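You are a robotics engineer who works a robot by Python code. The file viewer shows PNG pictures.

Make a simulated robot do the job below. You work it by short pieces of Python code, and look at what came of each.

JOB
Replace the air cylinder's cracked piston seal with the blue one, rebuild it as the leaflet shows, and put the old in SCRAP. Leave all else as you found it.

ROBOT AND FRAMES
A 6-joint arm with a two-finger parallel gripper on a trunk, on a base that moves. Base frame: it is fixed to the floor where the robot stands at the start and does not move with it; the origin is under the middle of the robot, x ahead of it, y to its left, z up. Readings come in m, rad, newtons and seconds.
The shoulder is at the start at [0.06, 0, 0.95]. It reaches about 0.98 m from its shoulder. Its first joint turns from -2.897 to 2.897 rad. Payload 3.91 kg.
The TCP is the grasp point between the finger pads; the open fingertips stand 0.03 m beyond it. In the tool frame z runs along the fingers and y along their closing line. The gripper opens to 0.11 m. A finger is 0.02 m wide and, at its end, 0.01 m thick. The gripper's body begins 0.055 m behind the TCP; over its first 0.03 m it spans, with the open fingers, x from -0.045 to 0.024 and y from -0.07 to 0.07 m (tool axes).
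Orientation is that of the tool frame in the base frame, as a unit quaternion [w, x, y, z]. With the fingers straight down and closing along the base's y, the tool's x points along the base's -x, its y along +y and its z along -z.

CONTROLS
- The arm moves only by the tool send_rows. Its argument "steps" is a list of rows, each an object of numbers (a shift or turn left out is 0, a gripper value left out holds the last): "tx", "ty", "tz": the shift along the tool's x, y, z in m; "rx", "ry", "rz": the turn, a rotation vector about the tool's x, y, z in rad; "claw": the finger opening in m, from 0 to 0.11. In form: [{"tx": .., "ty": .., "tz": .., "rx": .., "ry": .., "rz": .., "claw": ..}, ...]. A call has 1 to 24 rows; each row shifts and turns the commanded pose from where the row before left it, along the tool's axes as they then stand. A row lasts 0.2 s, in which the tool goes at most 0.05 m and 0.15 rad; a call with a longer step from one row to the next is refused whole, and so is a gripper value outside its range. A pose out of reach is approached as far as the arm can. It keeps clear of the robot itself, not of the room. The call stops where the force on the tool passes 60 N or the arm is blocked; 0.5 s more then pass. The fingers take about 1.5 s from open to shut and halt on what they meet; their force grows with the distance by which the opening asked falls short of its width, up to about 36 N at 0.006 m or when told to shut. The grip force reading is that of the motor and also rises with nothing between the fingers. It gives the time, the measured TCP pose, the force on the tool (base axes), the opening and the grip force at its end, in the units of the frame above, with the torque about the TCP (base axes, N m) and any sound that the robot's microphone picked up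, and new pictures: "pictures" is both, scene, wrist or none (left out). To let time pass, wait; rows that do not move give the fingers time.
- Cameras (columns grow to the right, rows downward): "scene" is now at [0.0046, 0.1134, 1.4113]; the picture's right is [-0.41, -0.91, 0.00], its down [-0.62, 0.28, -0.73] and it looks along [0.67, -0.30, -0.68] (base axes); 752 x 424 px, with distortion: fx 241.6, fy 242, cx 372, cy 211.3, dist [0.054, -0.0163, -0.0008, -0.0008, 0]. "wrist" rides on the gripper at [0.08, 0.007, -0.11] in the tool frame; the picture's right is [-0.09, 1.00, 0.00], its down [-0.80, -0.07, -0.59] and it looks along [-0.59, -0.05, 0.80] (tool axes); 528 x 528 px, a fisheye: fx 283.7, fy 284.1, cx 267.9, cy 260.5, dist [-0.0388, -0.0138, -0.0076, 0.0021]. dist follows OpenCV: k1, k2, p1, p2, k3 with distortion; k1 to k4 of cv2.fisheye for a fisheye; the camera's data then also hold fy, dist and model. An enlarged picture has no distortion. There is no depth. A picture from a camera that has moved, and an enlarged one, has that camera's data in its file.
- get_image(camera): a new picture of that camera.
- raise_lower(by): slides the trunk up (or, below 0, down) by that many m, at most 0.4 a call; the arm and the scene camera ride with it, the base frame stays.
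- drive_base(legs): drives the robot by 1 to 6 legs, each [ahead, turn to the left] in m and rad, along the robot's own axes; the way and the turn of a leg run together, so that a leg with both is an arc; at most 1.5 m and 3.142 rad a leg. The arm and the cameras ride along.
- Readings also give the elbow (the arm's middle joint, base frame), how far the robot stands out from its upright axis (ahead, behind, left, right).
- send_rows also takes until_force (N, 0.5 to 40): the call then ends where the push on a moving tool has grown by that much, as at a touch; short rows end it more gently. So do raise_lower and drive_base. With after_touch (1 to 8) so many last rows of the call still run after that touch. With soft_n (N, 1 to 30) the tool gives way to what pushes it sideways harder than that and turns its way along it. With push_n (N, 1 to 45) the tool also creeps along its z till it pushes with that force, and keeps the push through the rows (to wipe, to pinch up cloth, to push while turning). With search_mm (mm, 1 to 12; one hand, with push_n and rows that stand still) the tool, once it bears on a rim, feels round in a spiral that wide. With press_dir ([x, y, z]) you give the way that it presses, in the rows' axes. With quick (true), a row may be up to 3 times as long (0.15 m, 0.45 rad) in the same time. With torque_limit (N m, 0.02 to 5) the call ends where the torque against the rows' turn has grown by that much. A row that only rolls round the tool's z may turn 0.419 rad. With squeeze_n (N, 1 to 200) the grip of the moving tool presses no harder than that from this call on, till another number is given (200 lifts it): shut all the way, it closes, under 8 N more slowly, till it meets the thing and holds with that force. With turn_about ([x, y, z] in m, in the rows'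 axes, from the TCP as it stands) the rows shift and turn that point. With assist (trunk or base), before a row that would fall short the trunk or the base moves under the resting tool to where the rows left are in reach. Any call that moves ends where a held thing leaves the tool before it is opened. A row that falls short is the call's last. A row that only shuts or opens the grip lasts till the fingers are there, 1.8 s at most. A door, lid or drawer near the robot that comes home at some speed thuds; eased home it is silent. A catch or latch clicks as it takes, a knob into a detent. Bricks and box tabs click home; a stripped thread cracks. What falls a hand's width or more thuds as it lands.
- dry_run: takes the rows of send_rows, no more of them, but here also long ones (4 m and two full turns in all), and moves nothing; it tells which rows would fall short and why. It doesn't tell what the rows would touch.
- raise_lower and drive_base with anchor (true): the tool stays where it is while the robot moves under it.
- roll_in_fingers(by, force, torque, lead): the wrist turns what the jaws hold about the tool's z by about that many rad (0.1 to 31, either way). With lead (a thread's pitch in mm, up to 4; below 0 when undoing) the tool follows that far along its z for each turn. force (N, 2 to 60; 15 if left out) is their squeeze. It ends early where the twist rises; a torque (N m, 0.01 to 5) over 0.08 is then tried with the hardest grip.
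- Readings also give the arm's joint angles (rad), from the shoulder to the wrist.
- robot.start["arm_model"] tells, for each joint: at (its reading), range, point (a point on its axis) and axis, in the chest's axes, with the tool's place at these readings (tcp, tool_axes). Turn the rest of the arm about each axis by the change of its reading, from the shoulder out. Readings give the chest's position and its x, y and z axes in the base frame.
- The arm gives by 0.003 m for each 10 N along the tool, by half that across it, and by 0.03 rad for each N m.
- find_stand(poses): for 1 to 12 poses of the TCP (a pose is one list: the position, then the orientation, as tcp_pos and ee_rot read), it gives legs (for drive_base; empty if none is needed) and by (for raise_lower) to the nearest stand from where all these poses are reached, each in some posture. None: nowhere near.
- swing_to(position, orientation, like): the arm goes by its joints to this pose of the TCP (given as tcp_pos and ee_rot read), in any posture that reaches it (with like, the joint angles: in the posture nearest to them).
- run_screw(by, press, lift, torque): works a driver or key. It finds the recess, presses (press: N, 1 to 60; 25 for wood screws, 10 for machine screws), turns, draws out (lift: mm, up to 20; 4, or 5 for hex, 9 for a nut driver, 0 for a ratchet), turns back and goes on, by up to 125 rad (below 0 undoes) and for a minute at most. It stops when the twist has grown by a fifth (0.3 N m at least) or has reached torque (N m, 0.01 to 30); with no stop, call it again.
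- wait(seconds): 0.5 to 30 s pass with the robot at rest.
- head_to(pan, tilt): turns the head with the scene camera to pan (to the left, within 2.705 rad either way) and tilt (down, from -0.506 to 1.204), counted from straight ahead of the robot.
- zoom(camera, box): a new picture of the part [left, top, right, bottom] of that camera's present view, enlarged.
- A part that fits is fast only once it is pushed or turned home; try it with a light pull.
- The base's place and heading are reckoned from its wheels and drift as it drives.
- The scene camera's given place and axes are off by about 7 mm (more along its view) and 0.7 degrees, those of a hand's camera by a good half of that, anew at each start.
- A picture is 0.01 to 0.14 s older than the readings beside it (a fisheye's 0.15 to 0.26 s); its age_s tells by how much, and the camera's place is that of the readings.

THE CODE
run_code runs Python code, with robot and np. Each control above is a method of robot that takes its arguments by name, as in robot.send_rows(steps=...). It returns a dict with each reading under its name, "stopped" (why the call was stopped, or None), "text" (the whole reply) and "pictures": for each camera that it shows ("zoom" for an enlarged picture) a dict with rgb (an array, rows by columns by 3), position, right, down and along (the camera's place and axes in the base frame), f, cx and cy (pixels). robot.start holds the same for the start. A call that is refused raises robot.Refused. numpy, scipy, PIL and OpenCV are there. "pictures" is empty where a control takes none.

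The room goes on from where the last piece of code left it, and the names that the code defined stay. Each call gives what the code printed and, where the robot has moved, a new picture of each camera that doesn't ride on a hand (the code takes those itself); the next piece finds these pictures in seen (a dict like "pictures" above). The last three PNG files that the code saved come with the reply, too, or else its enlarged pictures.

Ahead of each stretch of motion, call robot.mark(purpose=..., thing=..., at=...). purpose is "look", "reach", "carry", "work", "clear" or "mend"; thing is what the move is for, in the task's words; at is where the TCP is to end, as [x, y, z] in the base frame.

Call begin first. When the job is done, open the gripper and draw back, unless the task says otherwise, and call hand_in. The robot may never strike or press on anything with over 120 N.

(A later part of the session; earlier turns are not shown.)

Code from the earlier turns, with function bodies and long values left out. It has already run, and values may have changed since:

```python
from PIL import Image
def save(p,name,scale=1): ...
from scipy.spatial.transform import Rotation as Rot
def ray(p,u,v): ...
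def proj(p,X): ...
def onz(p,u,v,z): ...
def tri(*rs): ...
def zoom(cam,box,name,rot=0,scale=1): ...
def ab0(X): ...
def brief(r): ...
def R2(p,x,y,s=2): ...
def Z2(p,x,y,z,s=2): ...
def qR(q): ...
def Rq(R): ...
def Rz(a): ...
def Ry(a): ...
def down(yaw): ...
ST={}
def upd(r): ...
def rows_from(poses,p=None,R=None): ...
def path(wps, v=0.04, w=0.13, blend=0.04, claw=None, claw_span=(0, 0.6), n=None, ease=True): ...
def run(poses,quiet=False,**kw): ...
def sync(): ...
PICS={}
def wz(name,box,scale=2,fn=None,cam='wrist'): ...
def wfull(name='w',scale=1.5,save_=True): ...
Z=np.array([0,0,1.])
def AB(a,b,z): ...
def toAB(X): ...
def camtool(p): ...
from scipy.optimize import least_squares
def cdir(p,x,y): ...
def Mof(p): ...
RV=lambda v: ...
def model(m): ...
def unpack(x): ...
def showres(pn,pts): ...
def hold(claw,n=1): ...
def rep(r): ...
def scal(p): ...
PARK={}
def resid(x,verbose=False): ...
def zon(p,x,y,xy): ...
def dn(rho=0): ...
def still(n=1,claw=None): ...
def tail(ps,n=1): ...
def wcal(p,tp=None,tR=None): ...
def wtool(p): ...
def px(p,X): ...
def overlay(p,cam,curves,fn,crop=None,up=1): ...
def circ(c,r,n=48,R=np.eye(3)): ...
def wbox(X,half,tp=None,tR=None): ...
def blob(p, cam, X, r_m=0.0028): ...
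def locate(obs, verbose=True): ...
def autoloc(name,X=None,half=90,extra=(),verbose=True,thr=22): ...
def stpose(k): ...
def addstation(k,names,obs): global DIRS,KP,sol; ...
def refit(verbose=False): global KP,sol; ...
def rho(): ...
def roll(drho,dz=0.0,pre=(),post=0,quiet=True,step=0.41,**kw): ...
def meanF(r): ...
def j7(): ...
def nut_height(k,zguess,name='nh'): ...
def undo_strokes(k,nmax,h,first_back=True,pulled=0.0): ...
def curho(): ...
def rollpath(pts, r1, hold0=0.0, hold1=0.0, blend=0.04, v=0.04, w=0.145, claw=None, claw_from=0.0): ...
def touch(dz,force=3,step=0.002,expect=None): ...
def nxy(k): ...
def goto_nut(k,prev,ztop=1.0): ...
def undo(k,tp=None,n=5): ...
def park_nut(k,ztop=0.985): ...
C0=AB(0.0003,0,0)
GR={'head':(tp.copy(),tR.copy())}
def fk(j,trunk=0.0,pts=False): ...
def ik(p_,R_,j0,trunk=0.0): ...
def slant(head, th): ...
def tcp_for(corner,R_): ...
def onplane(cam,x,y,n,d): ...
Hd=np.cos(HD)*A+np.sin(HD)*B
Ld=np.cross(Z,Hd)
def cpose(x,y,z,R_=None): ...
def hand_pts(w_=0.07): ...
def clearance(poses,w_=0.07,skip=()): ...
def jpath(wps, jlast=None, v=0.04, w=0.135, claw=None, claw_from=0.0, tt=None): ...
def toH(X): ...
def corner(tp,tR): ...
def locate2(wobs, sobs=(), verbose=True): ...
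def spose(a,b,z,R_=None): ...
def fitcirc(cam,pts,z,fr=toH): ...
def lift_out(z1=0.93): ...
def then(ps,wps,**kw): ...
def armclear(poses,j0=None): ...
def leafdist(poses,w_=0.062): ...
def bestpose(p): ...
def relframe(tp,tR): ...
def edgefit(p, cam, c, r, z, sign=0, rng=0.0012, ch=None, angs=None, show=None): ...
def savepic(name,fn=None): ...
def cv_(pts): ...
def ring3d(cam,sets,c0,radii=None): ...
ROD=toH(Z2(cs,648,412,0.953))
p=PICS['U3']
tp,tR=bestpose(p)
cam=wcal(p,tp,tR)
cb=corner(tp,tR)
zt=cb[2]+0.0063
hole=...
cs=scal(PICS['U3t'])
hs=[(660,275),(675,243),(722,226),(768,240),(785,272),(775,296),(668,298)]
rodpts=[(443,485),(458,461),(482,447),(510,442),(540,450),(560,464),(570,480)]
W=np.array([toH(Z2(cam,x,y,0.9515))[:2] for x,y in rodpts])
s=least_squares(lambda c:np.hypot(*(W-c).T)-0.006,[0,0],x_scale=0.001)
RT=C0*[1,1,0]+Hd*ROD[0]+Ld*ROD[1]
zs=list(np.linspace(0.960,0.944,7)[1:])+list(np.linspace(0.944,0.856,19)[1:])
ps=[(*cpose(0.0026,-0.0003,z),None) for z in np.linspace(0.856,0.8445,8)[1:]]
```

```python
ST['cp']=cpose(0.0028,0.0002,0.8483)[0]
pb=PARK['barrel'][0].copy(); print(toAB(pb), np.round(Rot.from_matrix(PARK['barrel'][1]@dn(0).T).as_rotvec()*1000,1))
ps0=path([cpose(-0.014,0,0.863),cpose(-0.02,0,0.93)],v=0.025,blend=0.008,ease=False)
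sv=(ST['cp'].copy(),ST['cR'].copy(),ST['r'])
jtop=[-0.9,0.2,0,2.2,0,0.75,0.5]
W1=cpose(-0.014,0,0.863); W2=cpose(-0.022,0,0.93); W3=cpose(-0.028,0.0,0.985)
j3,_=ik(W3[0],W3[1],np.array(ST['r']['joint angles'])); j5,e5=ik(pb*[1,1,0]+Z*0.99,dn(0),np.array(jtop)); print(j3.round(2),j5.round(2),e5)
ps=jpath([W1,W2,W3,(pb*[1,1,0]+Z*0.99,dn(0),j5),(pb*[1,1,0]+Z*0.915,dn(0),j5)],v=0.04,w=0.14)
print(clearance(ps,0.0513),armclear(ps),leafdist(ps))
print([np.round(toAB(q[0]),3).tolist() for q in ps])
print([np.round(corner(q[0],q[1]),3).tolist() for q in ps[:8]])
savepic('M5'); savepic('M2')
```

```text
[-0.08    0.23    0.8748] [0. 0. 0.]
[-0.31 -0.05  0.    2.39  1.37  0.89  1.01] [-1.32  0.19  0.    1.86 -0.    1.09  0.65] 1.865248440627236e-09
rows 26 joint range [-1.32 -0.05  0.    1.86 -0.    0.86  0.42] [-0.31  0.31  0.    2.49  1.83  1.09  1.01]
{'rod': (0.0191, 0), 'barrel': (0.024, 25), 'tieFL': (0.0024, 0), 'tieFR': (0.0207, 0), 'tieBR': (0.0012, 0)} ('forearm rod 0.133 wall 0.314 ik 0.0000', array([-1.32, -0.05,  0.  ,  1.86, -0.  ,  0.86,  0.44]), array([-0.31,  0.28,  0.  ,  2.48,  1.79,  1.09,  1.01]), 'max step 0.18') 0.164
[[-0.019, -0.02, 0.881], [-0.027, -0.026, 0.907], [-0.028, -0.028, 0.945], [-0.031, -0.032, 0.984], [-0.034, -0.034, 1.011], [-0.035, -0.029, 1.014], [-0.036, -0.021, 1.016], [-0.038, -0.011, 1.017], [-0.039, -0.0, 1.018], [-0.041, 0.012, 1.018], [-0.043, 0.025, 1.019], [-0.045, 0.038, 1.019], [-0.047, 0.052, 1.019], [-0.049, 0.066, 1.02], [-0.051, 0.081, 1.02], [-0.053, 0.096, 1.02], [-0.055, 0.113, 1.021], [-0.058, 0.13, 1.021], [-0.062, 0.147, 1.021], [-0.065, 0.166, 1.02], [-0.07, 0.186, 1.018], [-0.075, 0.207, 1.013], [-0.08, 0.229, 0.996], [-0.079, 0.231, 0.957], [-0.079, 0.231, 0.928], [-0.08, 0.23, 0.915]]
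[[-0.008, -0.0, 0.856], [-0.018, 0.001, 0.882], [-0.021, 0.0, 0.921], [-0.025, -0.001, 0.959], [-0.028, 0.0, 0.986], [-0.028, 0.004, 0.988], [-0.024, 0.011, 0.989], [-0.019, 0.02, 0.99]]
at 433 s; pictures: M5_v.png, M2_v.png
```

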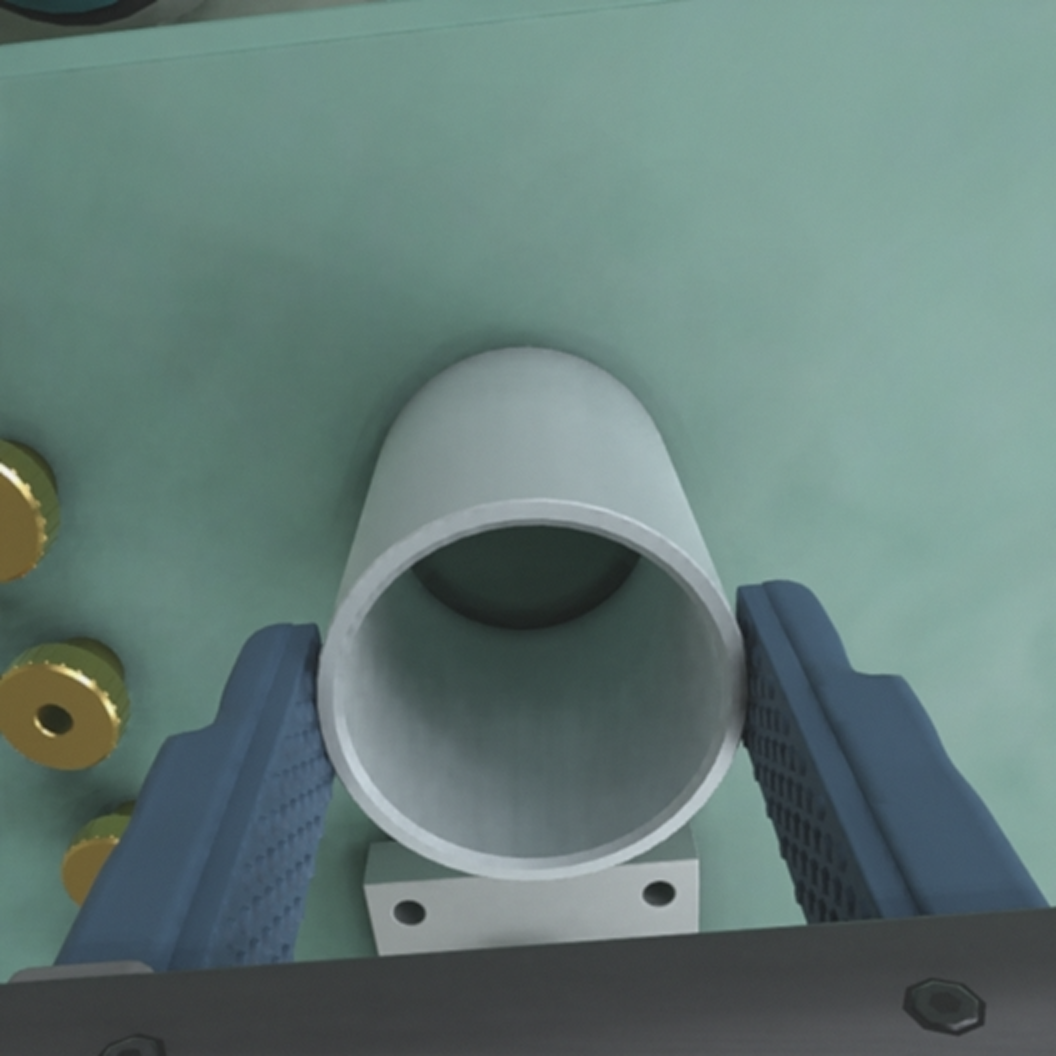

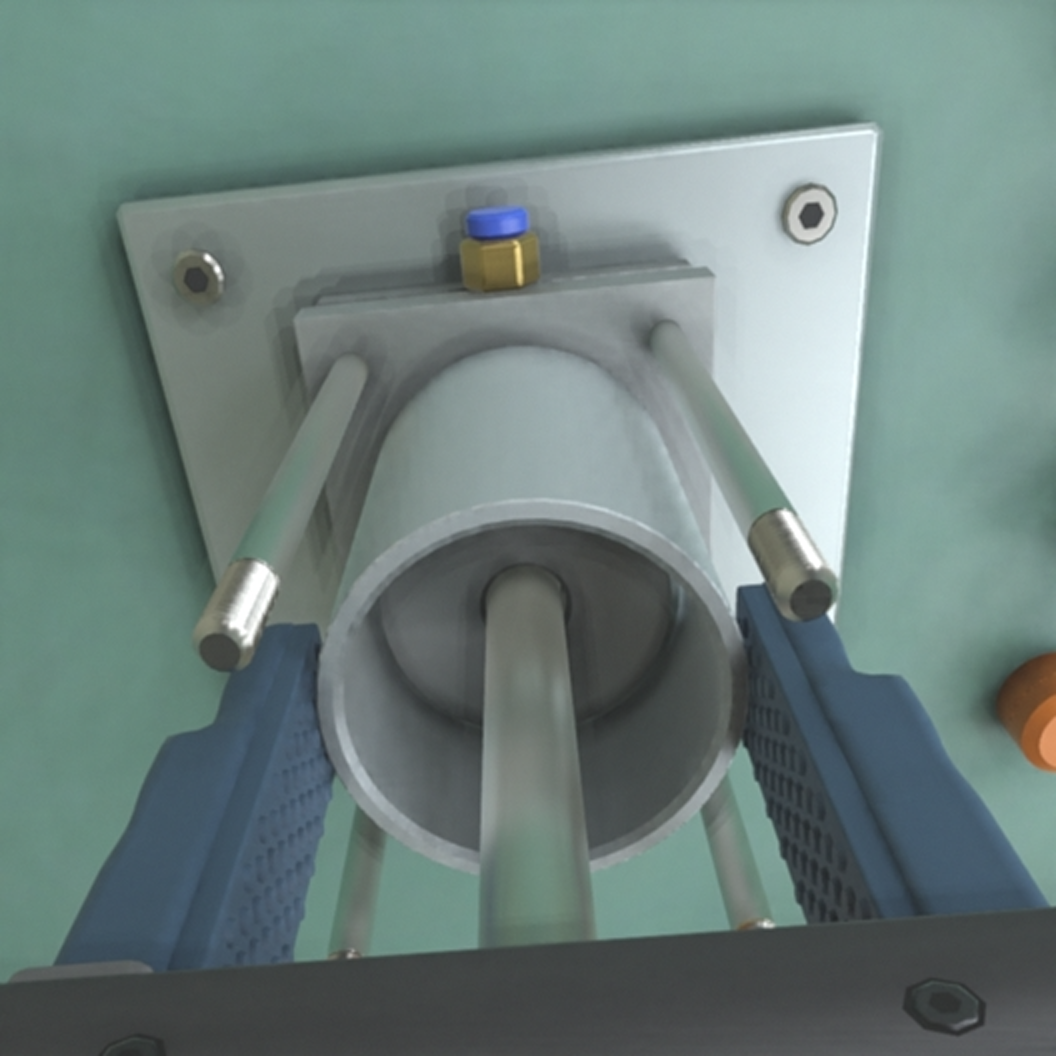

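```python
robot.mark(purpose='clear',thing='top disc',at=list(W2[0]))
r=run(hold(0.0513,2))
robot.mark(purpose='reach',thing='barrel',at=list(pb))
W3=cpose(-0.028,0.0,0.98)
ps=jpath([W1,W2,W3,(pb*[1,1,0]+Z*0.975,dn(0),j5),(pb*[1,1,0]+Z*0.915,dn(0),j5)],v=0.044,w=0.147,claw=0.070,claw_from=0.35)
print(len(ps),clearance(ps,0.0513),clearance(ps[8:],0.07))
assert ST['w']>0.0505
r=run(tail(ps,3))
wz('V1',[160,90,380,310],2); wz('V1s',[345,215,405,285],2,cam='scene')
```

```text
t 434.1 | stop None | AB [-0.0118 -0.0113  0.8729] err mm [ 0.2  0.5 -0.1] mrad [ 1. -3.  5.] | F [0.0, 0.1, 0.8] M [0.02, 0.02, 0.02] | w 0.051 ff 0.0 | j [-0.398, 0.316, 0.0, 2.475, 1.836, 0.864, 0.403] ['mean force: [0.3, -0.19, 0.51]']
rows 24 joint range [-1.32 -0.04  0.    1.89 -0.    0.86  0.42] [-0.31  0.31  0.    2.49  1.83  1.05  0.99]
24 {'rod': (0.019, 0), 'barrel': (0.024, 23), 'tieFL': (0.0019, 0), 'tieFR': (0.0218, 1), 'tieBR': (0.0006, 0)} {'rod': (0.0376, 0), 'barrel': (0.0251, 15)}
t 440.0 | stop None | AB [-0.0814  0.2312  0.9154] err mm [-0.9  1.6  0.4] mrad [ 3. -7.  4.] | F [0.3, -0.2, -1.0] M [0.02, -0.02, -0.02] | w 0.07 ff 0.0 | j [-1.323, 0.276, 0.0, 1.979, 0.0, 0.881, 0.649] ['mean force: [0.15, -0.1, -0.19]']
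at 440 s; pictures: scene, V1.png, V1s.png
```

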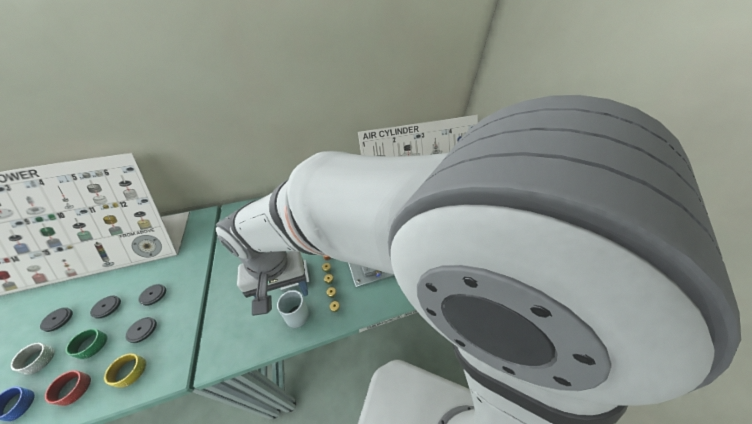

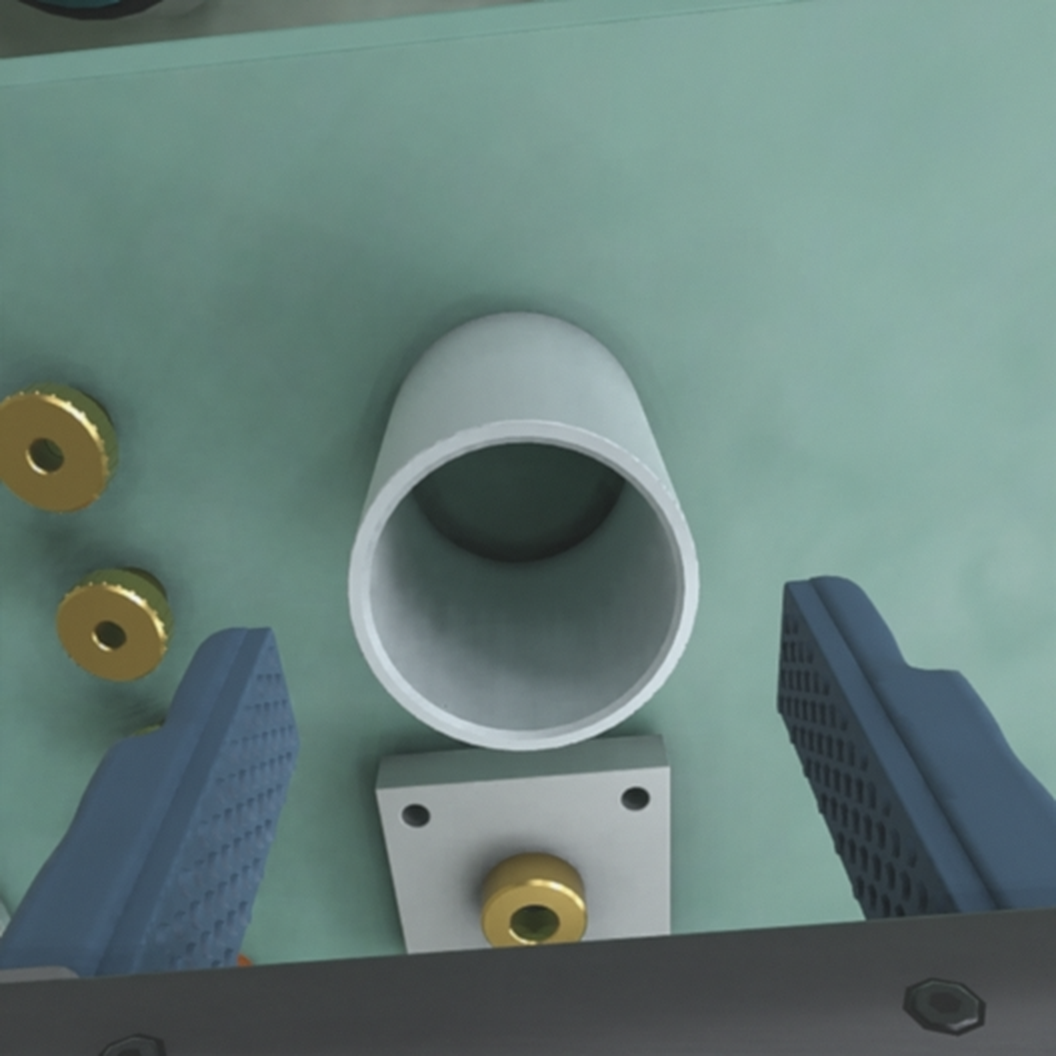

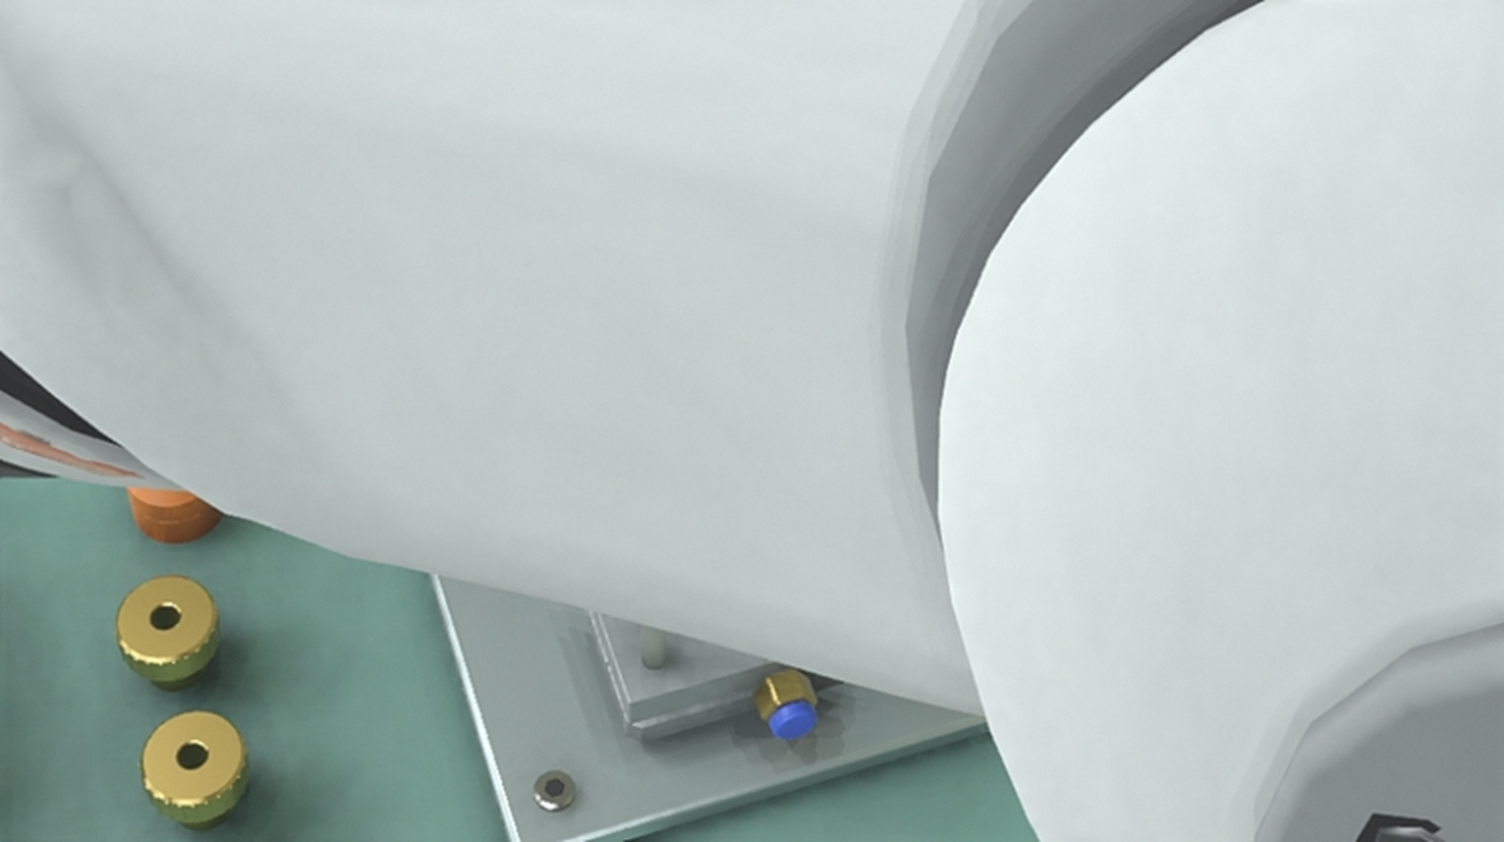

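```python
def fitAB(cam,pts,z): return fitcirc(cam,pts,z,fr=toAB)
p=PICS['V1']; tp,tR=bestpose(p); cam=wcal(p,tp,tR); print('hand',toAB(tp))
o=[(349,590),(370,505),(440,440),(525,420),(615,442),(678,505),(698,585),(678,665),(612,730),(525,750),(435,728),(372,668)]
for z in (0.859,0.860,0.861): print(z,fitAB(cam,o,z))
p=PICS['M5']; t5,R5=bestpose(p); c5=wcal(p,t5,R5)
o5=[(318,690),(345,595),(425,523),(533,498),(640,523),(718,595),(747,680),(722,780),(640,855),(533,880),(425,856),(345,782)]
print('ref',toAB(t5),fitAB(c5,o5,0.860))
p=PICS['M2']; c2=wcal(p,*GR['barrel']); print('at removal',toAB(GR['barrel'][0]),fitAB(c2,o5,0.890))
```

```text
hand [-0.0814  0.2315  0.9152]
0.859 (array([-0.0799,  0.2311,  0.029 ]), np.float64(0.00042951062603815635))
0.86 (array([-0.0803,  0.2311,  0.0288]), np.float64(0.00042693973807922045))
0.861 (array([-0.0808,  0.2311,  0.0286]), np.float64(0.00042436885010829414))
ref [-0.0793  0.2301  0.8753] (array([-0.0802,  0.2301,  0.0286]), np.float64(0.00035101630962023136))
at removal [0.0008 0.0002 0.9051] (array([-0.0001,  0.0003,  0.0286]), np.float64(0.00037112811639010077))
at 440 s; pictures: none, as the robot has not moved
```

```python
tgt=AB(-0.0796,0.2304,0.875)
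ps=path([(tgt,dn(0))],v=0.012)
r=run(ps)
if not r['stopped']: r=run(hold(0.0,2),squeeze_n=28)
wz('V2',[160,90,380,310],2)
p=PICS['V2']; tp,tR=bestpose(p); print(toAB(tp),np.round(Rot.from_matrix(tR@dn(0).T).as_rotvec()*1000,1))
```

```text
t 441.5 | stop None | AB [-0.0798  0.2324  0.8753] err mm [0.5 2.  0.3] mrad [ 3. -7.  4.] | F [0.5, 0.1, 0.3] M [0.03, 0.01, 0.01] | w 0.07 ff 0.1 | j [-1.321, 0.339, 0.0, 2.018, 0.002, 0.782, 0.648] []
t 442.7 | stop None | AB [-0.0798  0.2324  0.8752] err mm [0.5 2.  0.2] mrad [ 3. -7.  4.] | F [-0.5, -0.9, 0.1] M [0.03, 0.0, -0.02] | w 0.0572 ff 24.5 | j [-1.321, 0.339, 0.0, 2.016, 0.0, 0.782, 0.649] ['mean force: [-0.16, -0.06, 0.38]']
[-0.0796  0.2312  0.8746] [ 2.7 -5.9  4.2]
at 443 s; pictures: scene, V2.png
```

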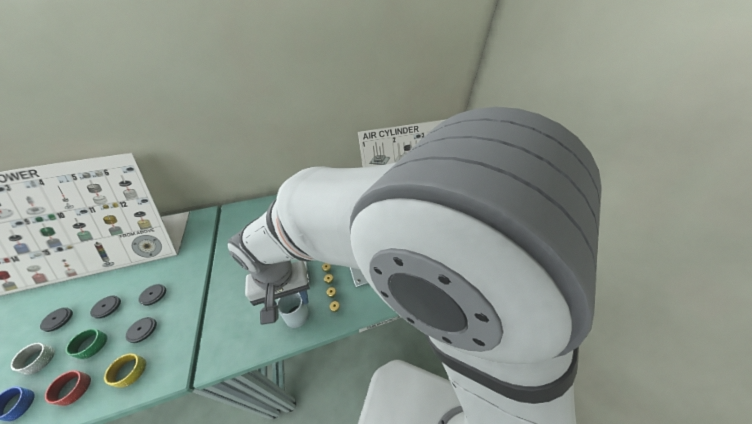

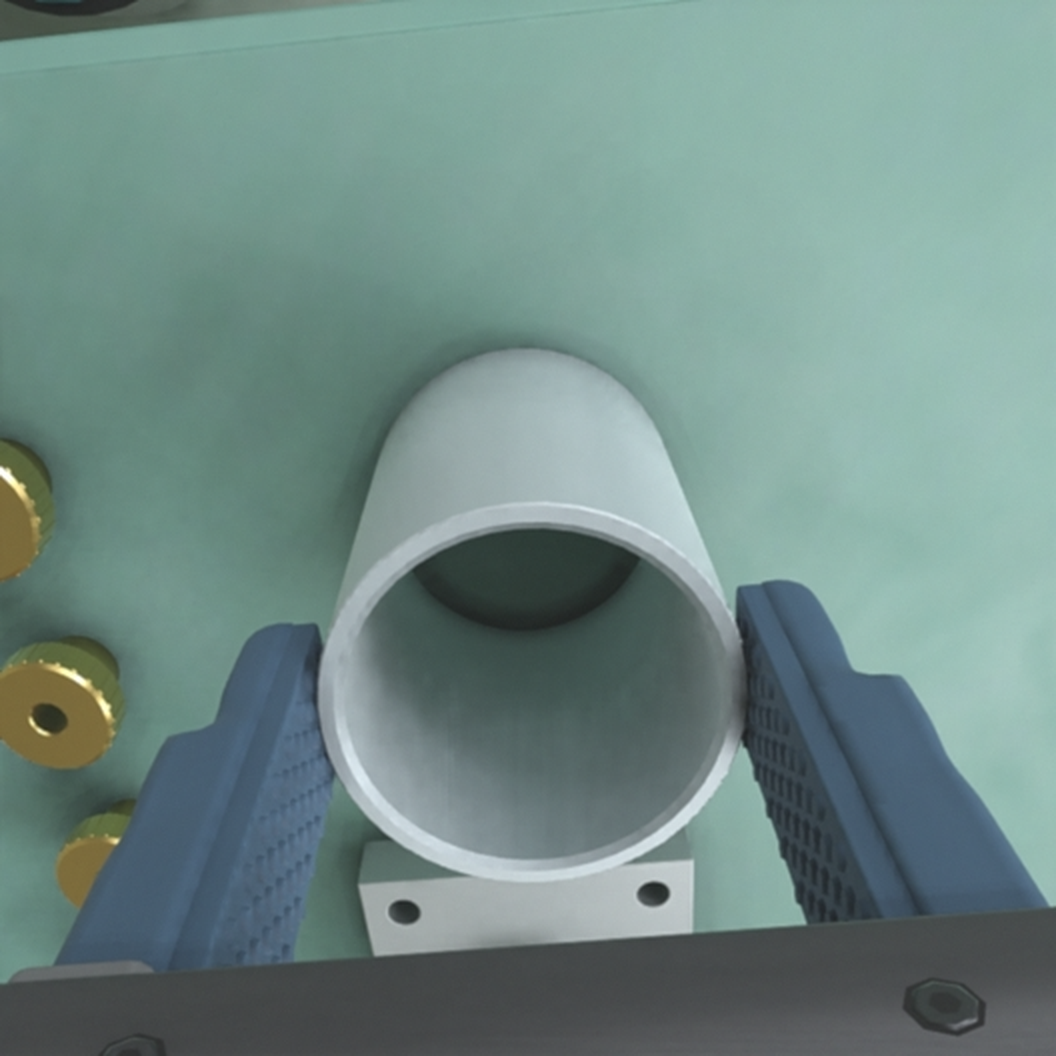

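```python
robot.mark(purpose='carry',thing='barrel',at=list(AB(0.0005,0,0.905)))
ps=path([(AB(-0.0796,0.2304,0.96),dn(0)),(AB(-0.03,0.09,1.07),dn(0)),(AB(0.0006,0,1.078),dn(0)),(AB(0.0006,0,0.985),dn(0))],blend=[0.04,0.04,0.018],v=0.04)
ps=then(ps,[(AB(0.0006,0,0.9565),dn(0))],v=0.012,ease=False)
ps=path([(AB(-0.0796,0.2304,0.96),dn(0)),(AB(-0.03,0.09,1.07),dn(0)),(AB(0.0006,0,1.078),dn(0)),(AB(0.0006,0,0.9565),dn(0))],blend=[0.04,0.04,0.018],v=0.036)
print([np.round(toAB(q[0])-[0,0,0.0955],3).tolist() for q in ps])
r=run(tail(ps,3))
tp,tR=autoloc('V3',half=100,thr=12)
wz('V3b',[160,90,380,310],2); wz('V3s',[355,225,395,275],2,cam='scene')
```

```text
[[-0.08, 0.23, 0.791], [-0.08, 0.23, 0.816], [-0.078, 0.227, 0.849], [-0.073, 0.212, 0.877], [-0.064, 0.187, 0.898], [-0.055, 0.162, 0.918], [-0.047, 0.137, 0.938], [-0.038, 0.111, 0.957], [-0.028, 0.083, 0.971], [-0.017, 0.052, 0.978], [-0.007, 0.021, 0.981], [0.001, 0.0, 0.964], [0.001, 0.0, 0.931], [0.001, 0.0, 0.898], [0.001, 0.0, 0.873], [0.001, 0.0, 0.861]]
t 446.6 | stop None | AB [0.0007 0.0004 0.9575] err mm [0.2 0.3 1. ] mrad [ 3. -7.  4.] | F [0.7, 0.6, -1.1] M [-0.01, -0.01, 0.0] | w 0.0572 ff 24.4 | j [-0.771, 0.201, 0.0, 1.951, 0.003, 0.984, 0.098] ['mean force: [-0.08, 0.25, -1.61]']
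screws [(774, 413), (261, 465), (759, 782), (332, 818)]
true AB [ 0.0011 -0.0006  0.957 ] true-cmd mm (A,B,z) [ 0.47 -0.56  0.5 ] rot [ 2.  -6.1  4.7] | from reading [-0.2 -0.4 -0.6 -0.5  0.3  1.1] res [-0.7 -0.2  0.   0.3 -0.1 -0.5  0.6  0.2]
at 447 s; pictures: scene, V3.png, V3b.png, V3s.png
```

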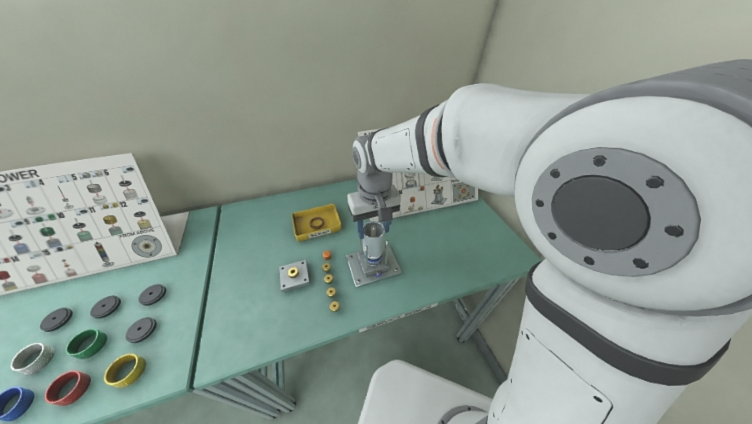

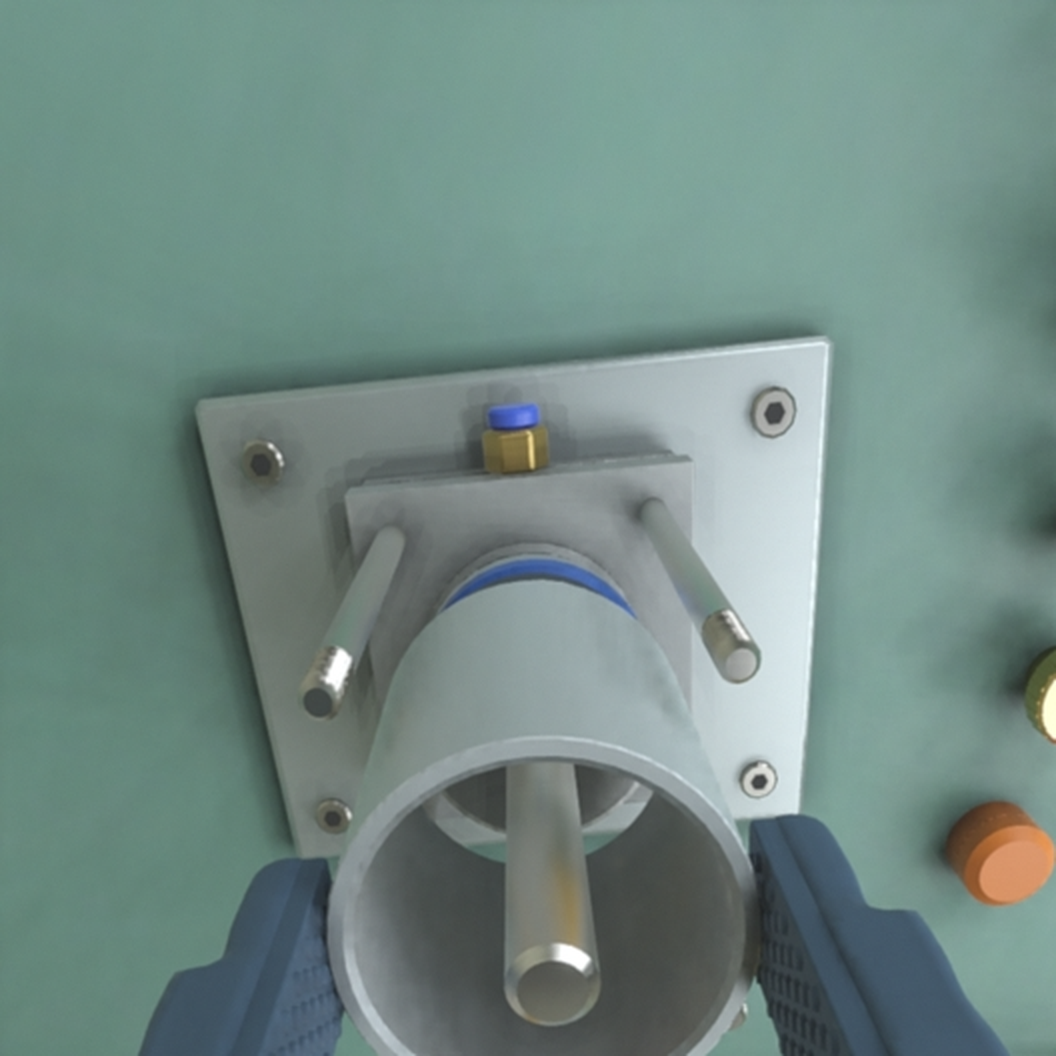

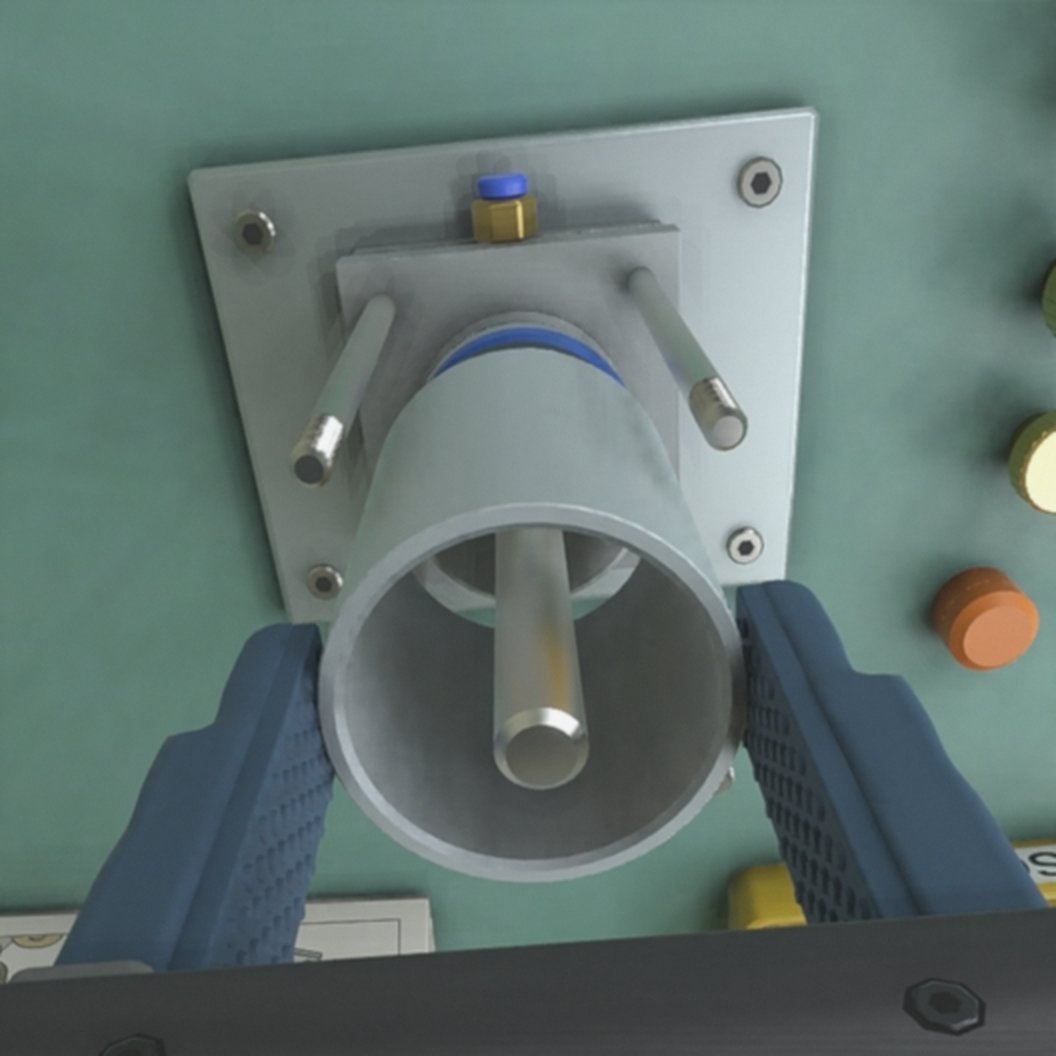

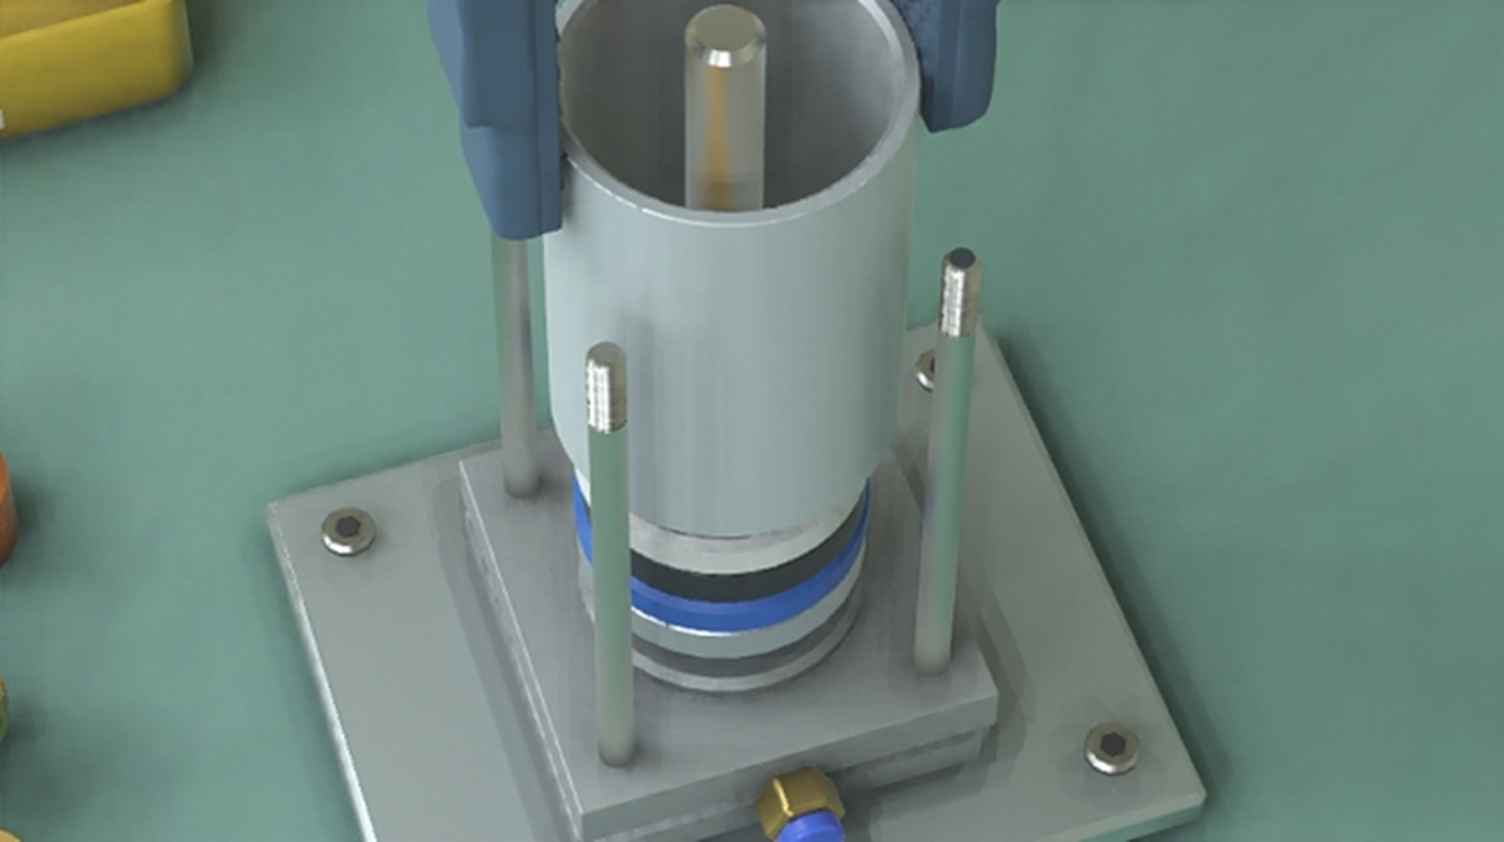

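```python
zs=[0.955]+list(np.linspace(0.955,0.9035,18)[1:])
ps=[(AB(0.0004,0.0004,z),dn(0),None) for z in zs]
r=run(tail(ps,2),until_force=7)
tp,tR=autoloc('V4',half=100,thr=12)
wz('V4b',[160,90,380,310],2); wz('V4s',[355,225,395,275],2,cam='scene')
```

```text
t 450.8 | stop None | AB [-0.0007  0.0012  0.9058] err mm [-0.7  1.2  2.3] mrad [ 1. -4.  4.] | F [-1.6, -1.0, 2.1] M [-0.1, 0.04, -0.04] | w 0.0572 ff 24.5 | j [-0.775, 0.271, 0.0, 2.019, 0.0, 0.848, 0.103] ['mean force: [-0.93, -1.14, 1.62]']
screws [(844, 327), (185, 392), (819, 771)]
true AB [0.0006 0.0002 0.9049] true-cmd mm (A,B,z) [ 0.16 -0.16  1.45] rot [ 0.1 -4.7  2.4] | from reading [-0.3 -1.2 -0.9 -0.5 -0.6 -1.6] res [-0.3 -2.4  2.3 -0.  -2.9  2.7]
at 451 s; pictures: scene, V4.png, V4b.png, V4s.png
```

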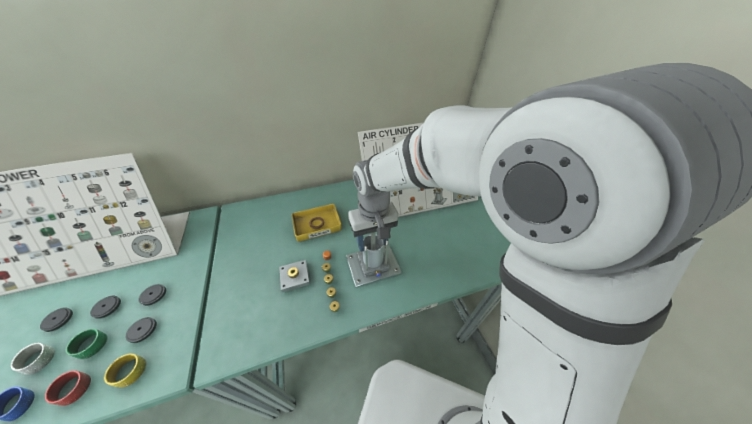

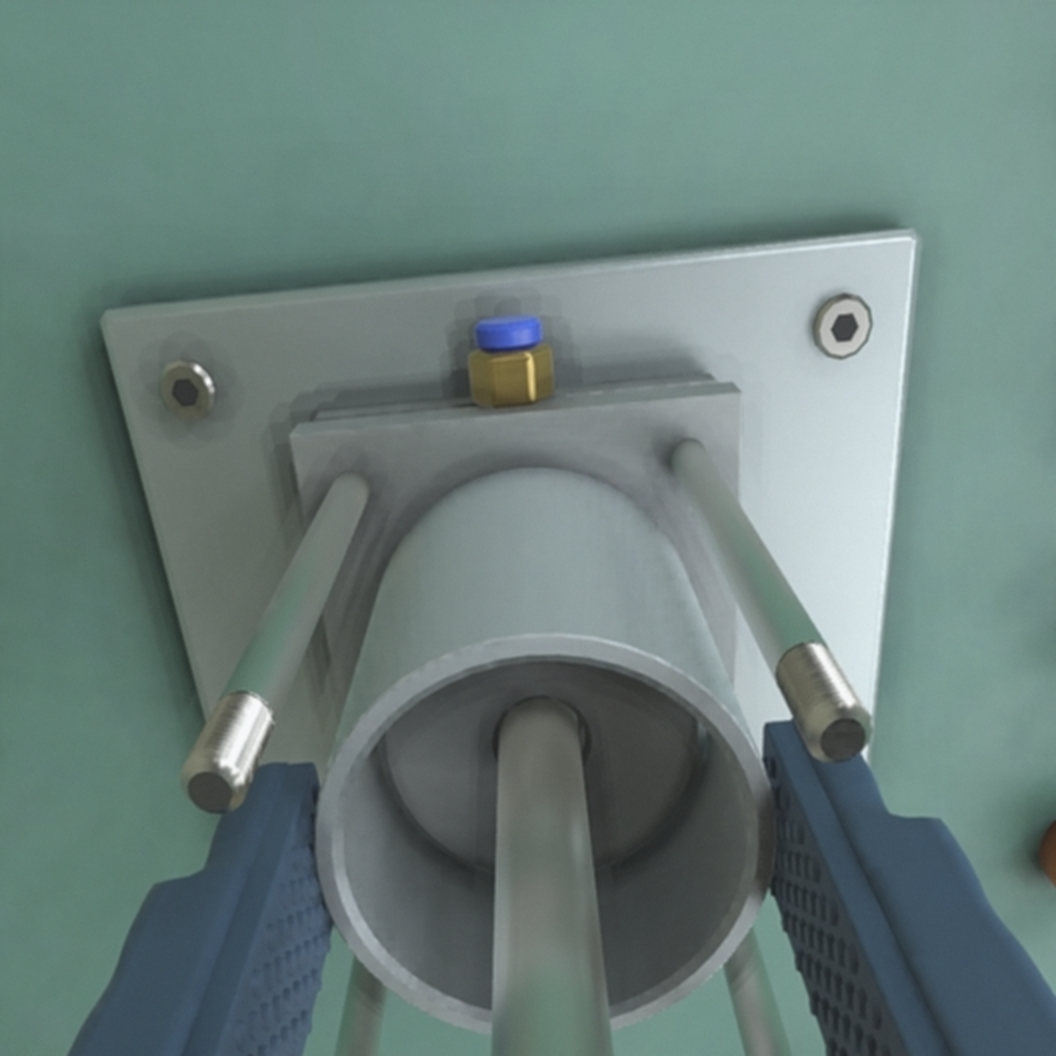

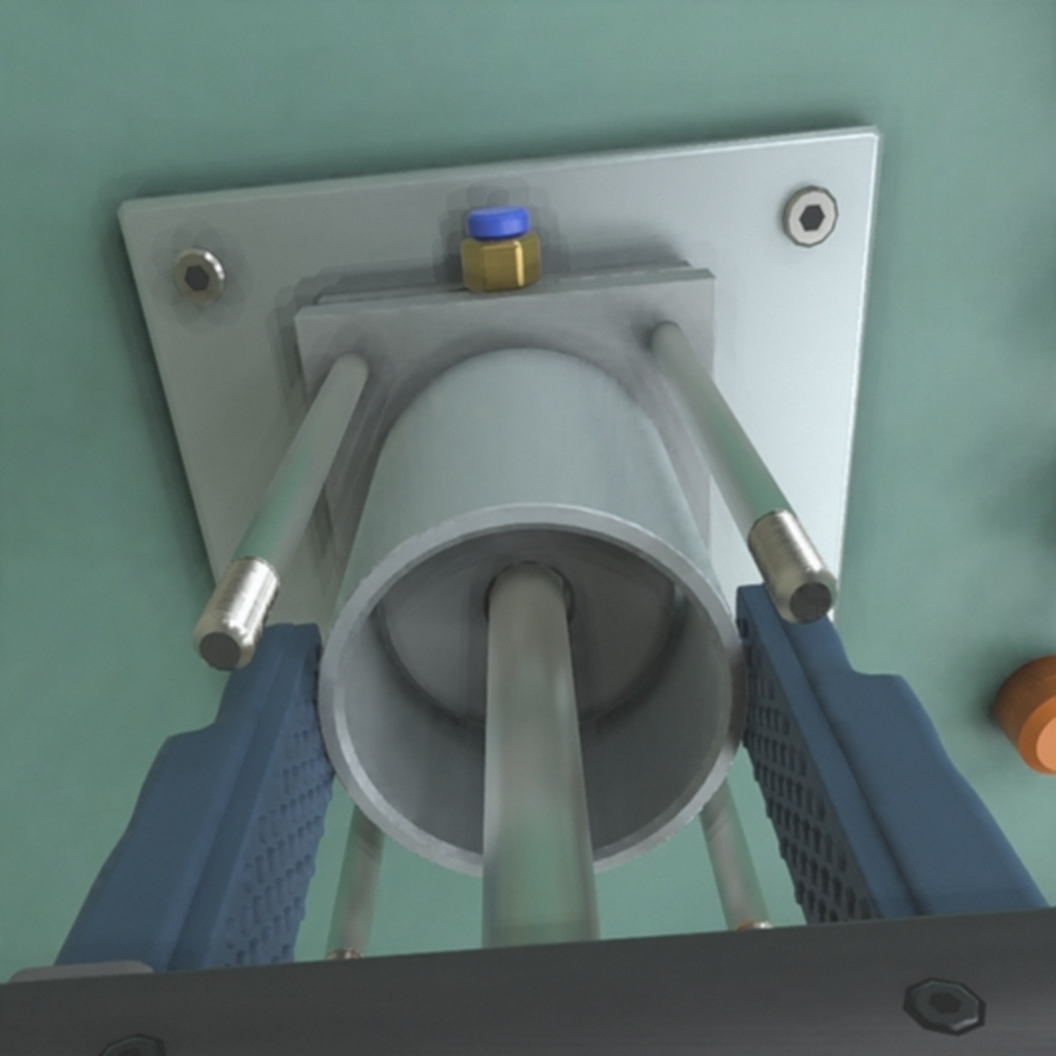

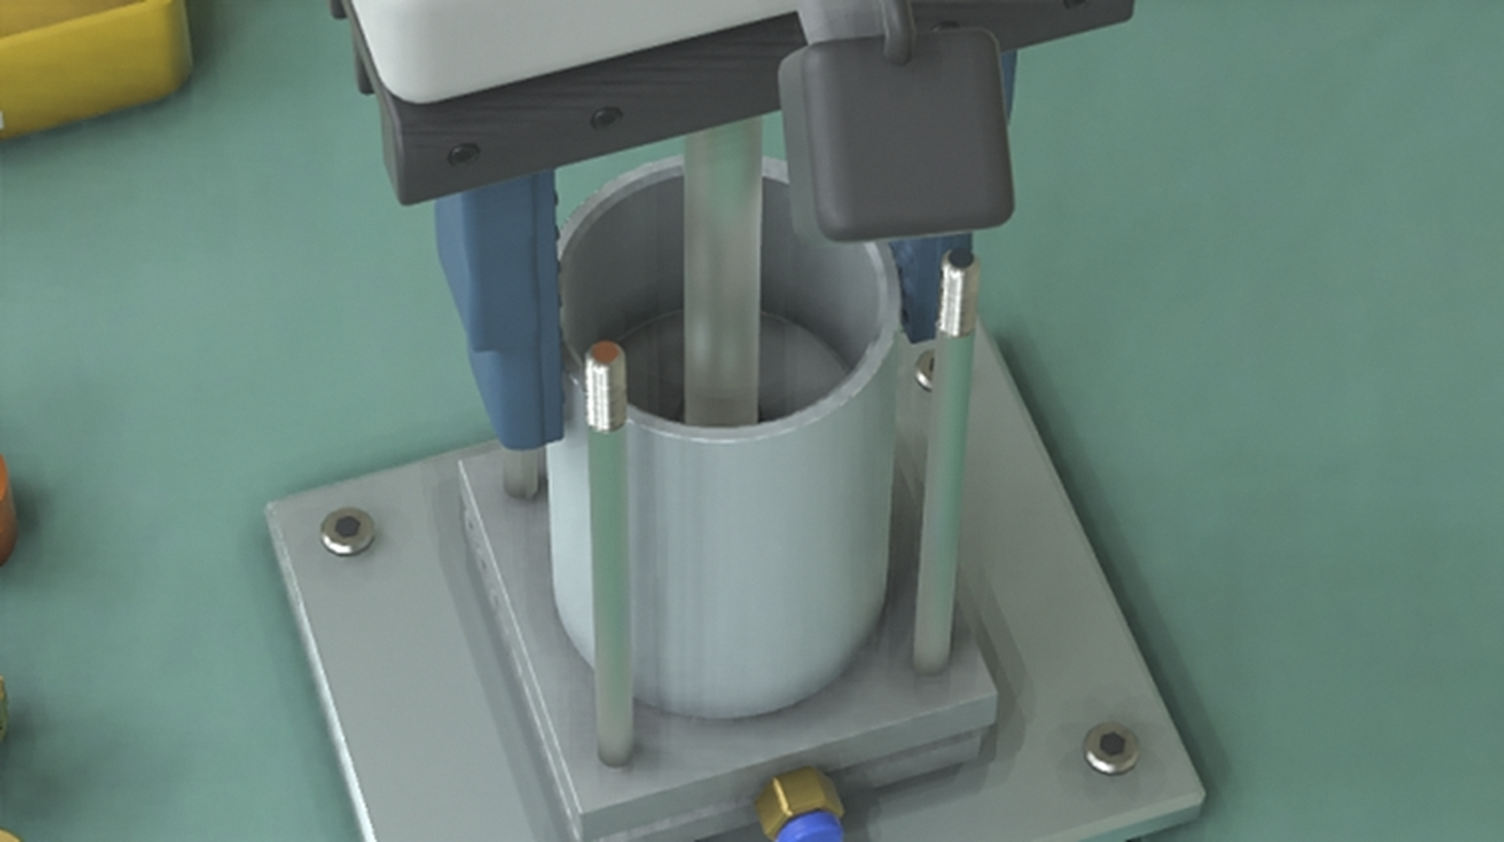

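```python
robot.mark(purpose='clear',thing='barrel',at=list(AB(0.0004,0.0004,1.0)))
ST['cp']=ST['cp']+Z*0.0007
r=run(hold(0.068,2))
ph=PARK['head'][0].copy(); print(toAB(ph),np.round(Rot.from_matrix(PARK['head'][1]@dn(0).T).as_rotvec()*1000,1))
robot.mark(purpose='reach',thing='head',at=list(ph))
ps=path([(AB(0.0004,0.0004,1.012),dn(0)),(AB(0.015,0.11,1.0),dn(0)),(AB(0.03,0.225,0.94),dn(0)),(AB(0.03,0.225,0.852),dn(0))],blend=[0.022,0.05,0.04],claw=0.086,claw_span=(0.35,1))
print(len(ps),clearance(ps[:4],0.068,skip=('barrel',)),clearance(ps[4:],0.086,skip=('barrel',)))
assert ST['w']>0.062
r=run(tail(ps,3))
wz('W1',[160,90,380,310],2); savepic('L5'); savepic('L2')
```

```text
t 451.8 | stop None | AB [0.0009 0.0007 0.9028] err mm [ 0.6  0.1 -1.4] mrad [ 1. -4.  4.] | F [0.2, -0.2, 0.7] M [-0.02, 0.01, -0.01] | w 0.068 ff 0.1 | j [-0.775, 0.272, 0.0, 2.021, 0.002, 0.845, 0.103] ['mean force: [-0.1, -0.37, 0.78]']
[0.03   0.225  0.8174] [0. 0. 0.]
13 {'rod': (0.0193, 0), 'tieFL': (0.0165, 1), 'tieFR': (0.0162, 0), 'tieBL': (0.0157, 0), 'tieBR': (0.0155, 1)} {'rod': (0.0231, 0), 'head': (0.01, 8), 'nutBL': (0.0323, 8)}
t 455.1 | stop None | AB [0.0274 0.2269 0.8529] err mm [-1.8  2.6  0.9] mrad [ 1. -6.  4.] | F [0.3, -0.6, -0.1] M [-0.01, -0.01, -0.01] | w 0.086 ff 0.1 | j [-1.194, 0.548, 0.0, 1.737, -0.002, 0.852, 0.524] ['mean force: [0.23, 0.31, -0.06]']
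at 455 s; pictures: scene, W1.png, L5_v.png, L2_v.png
```

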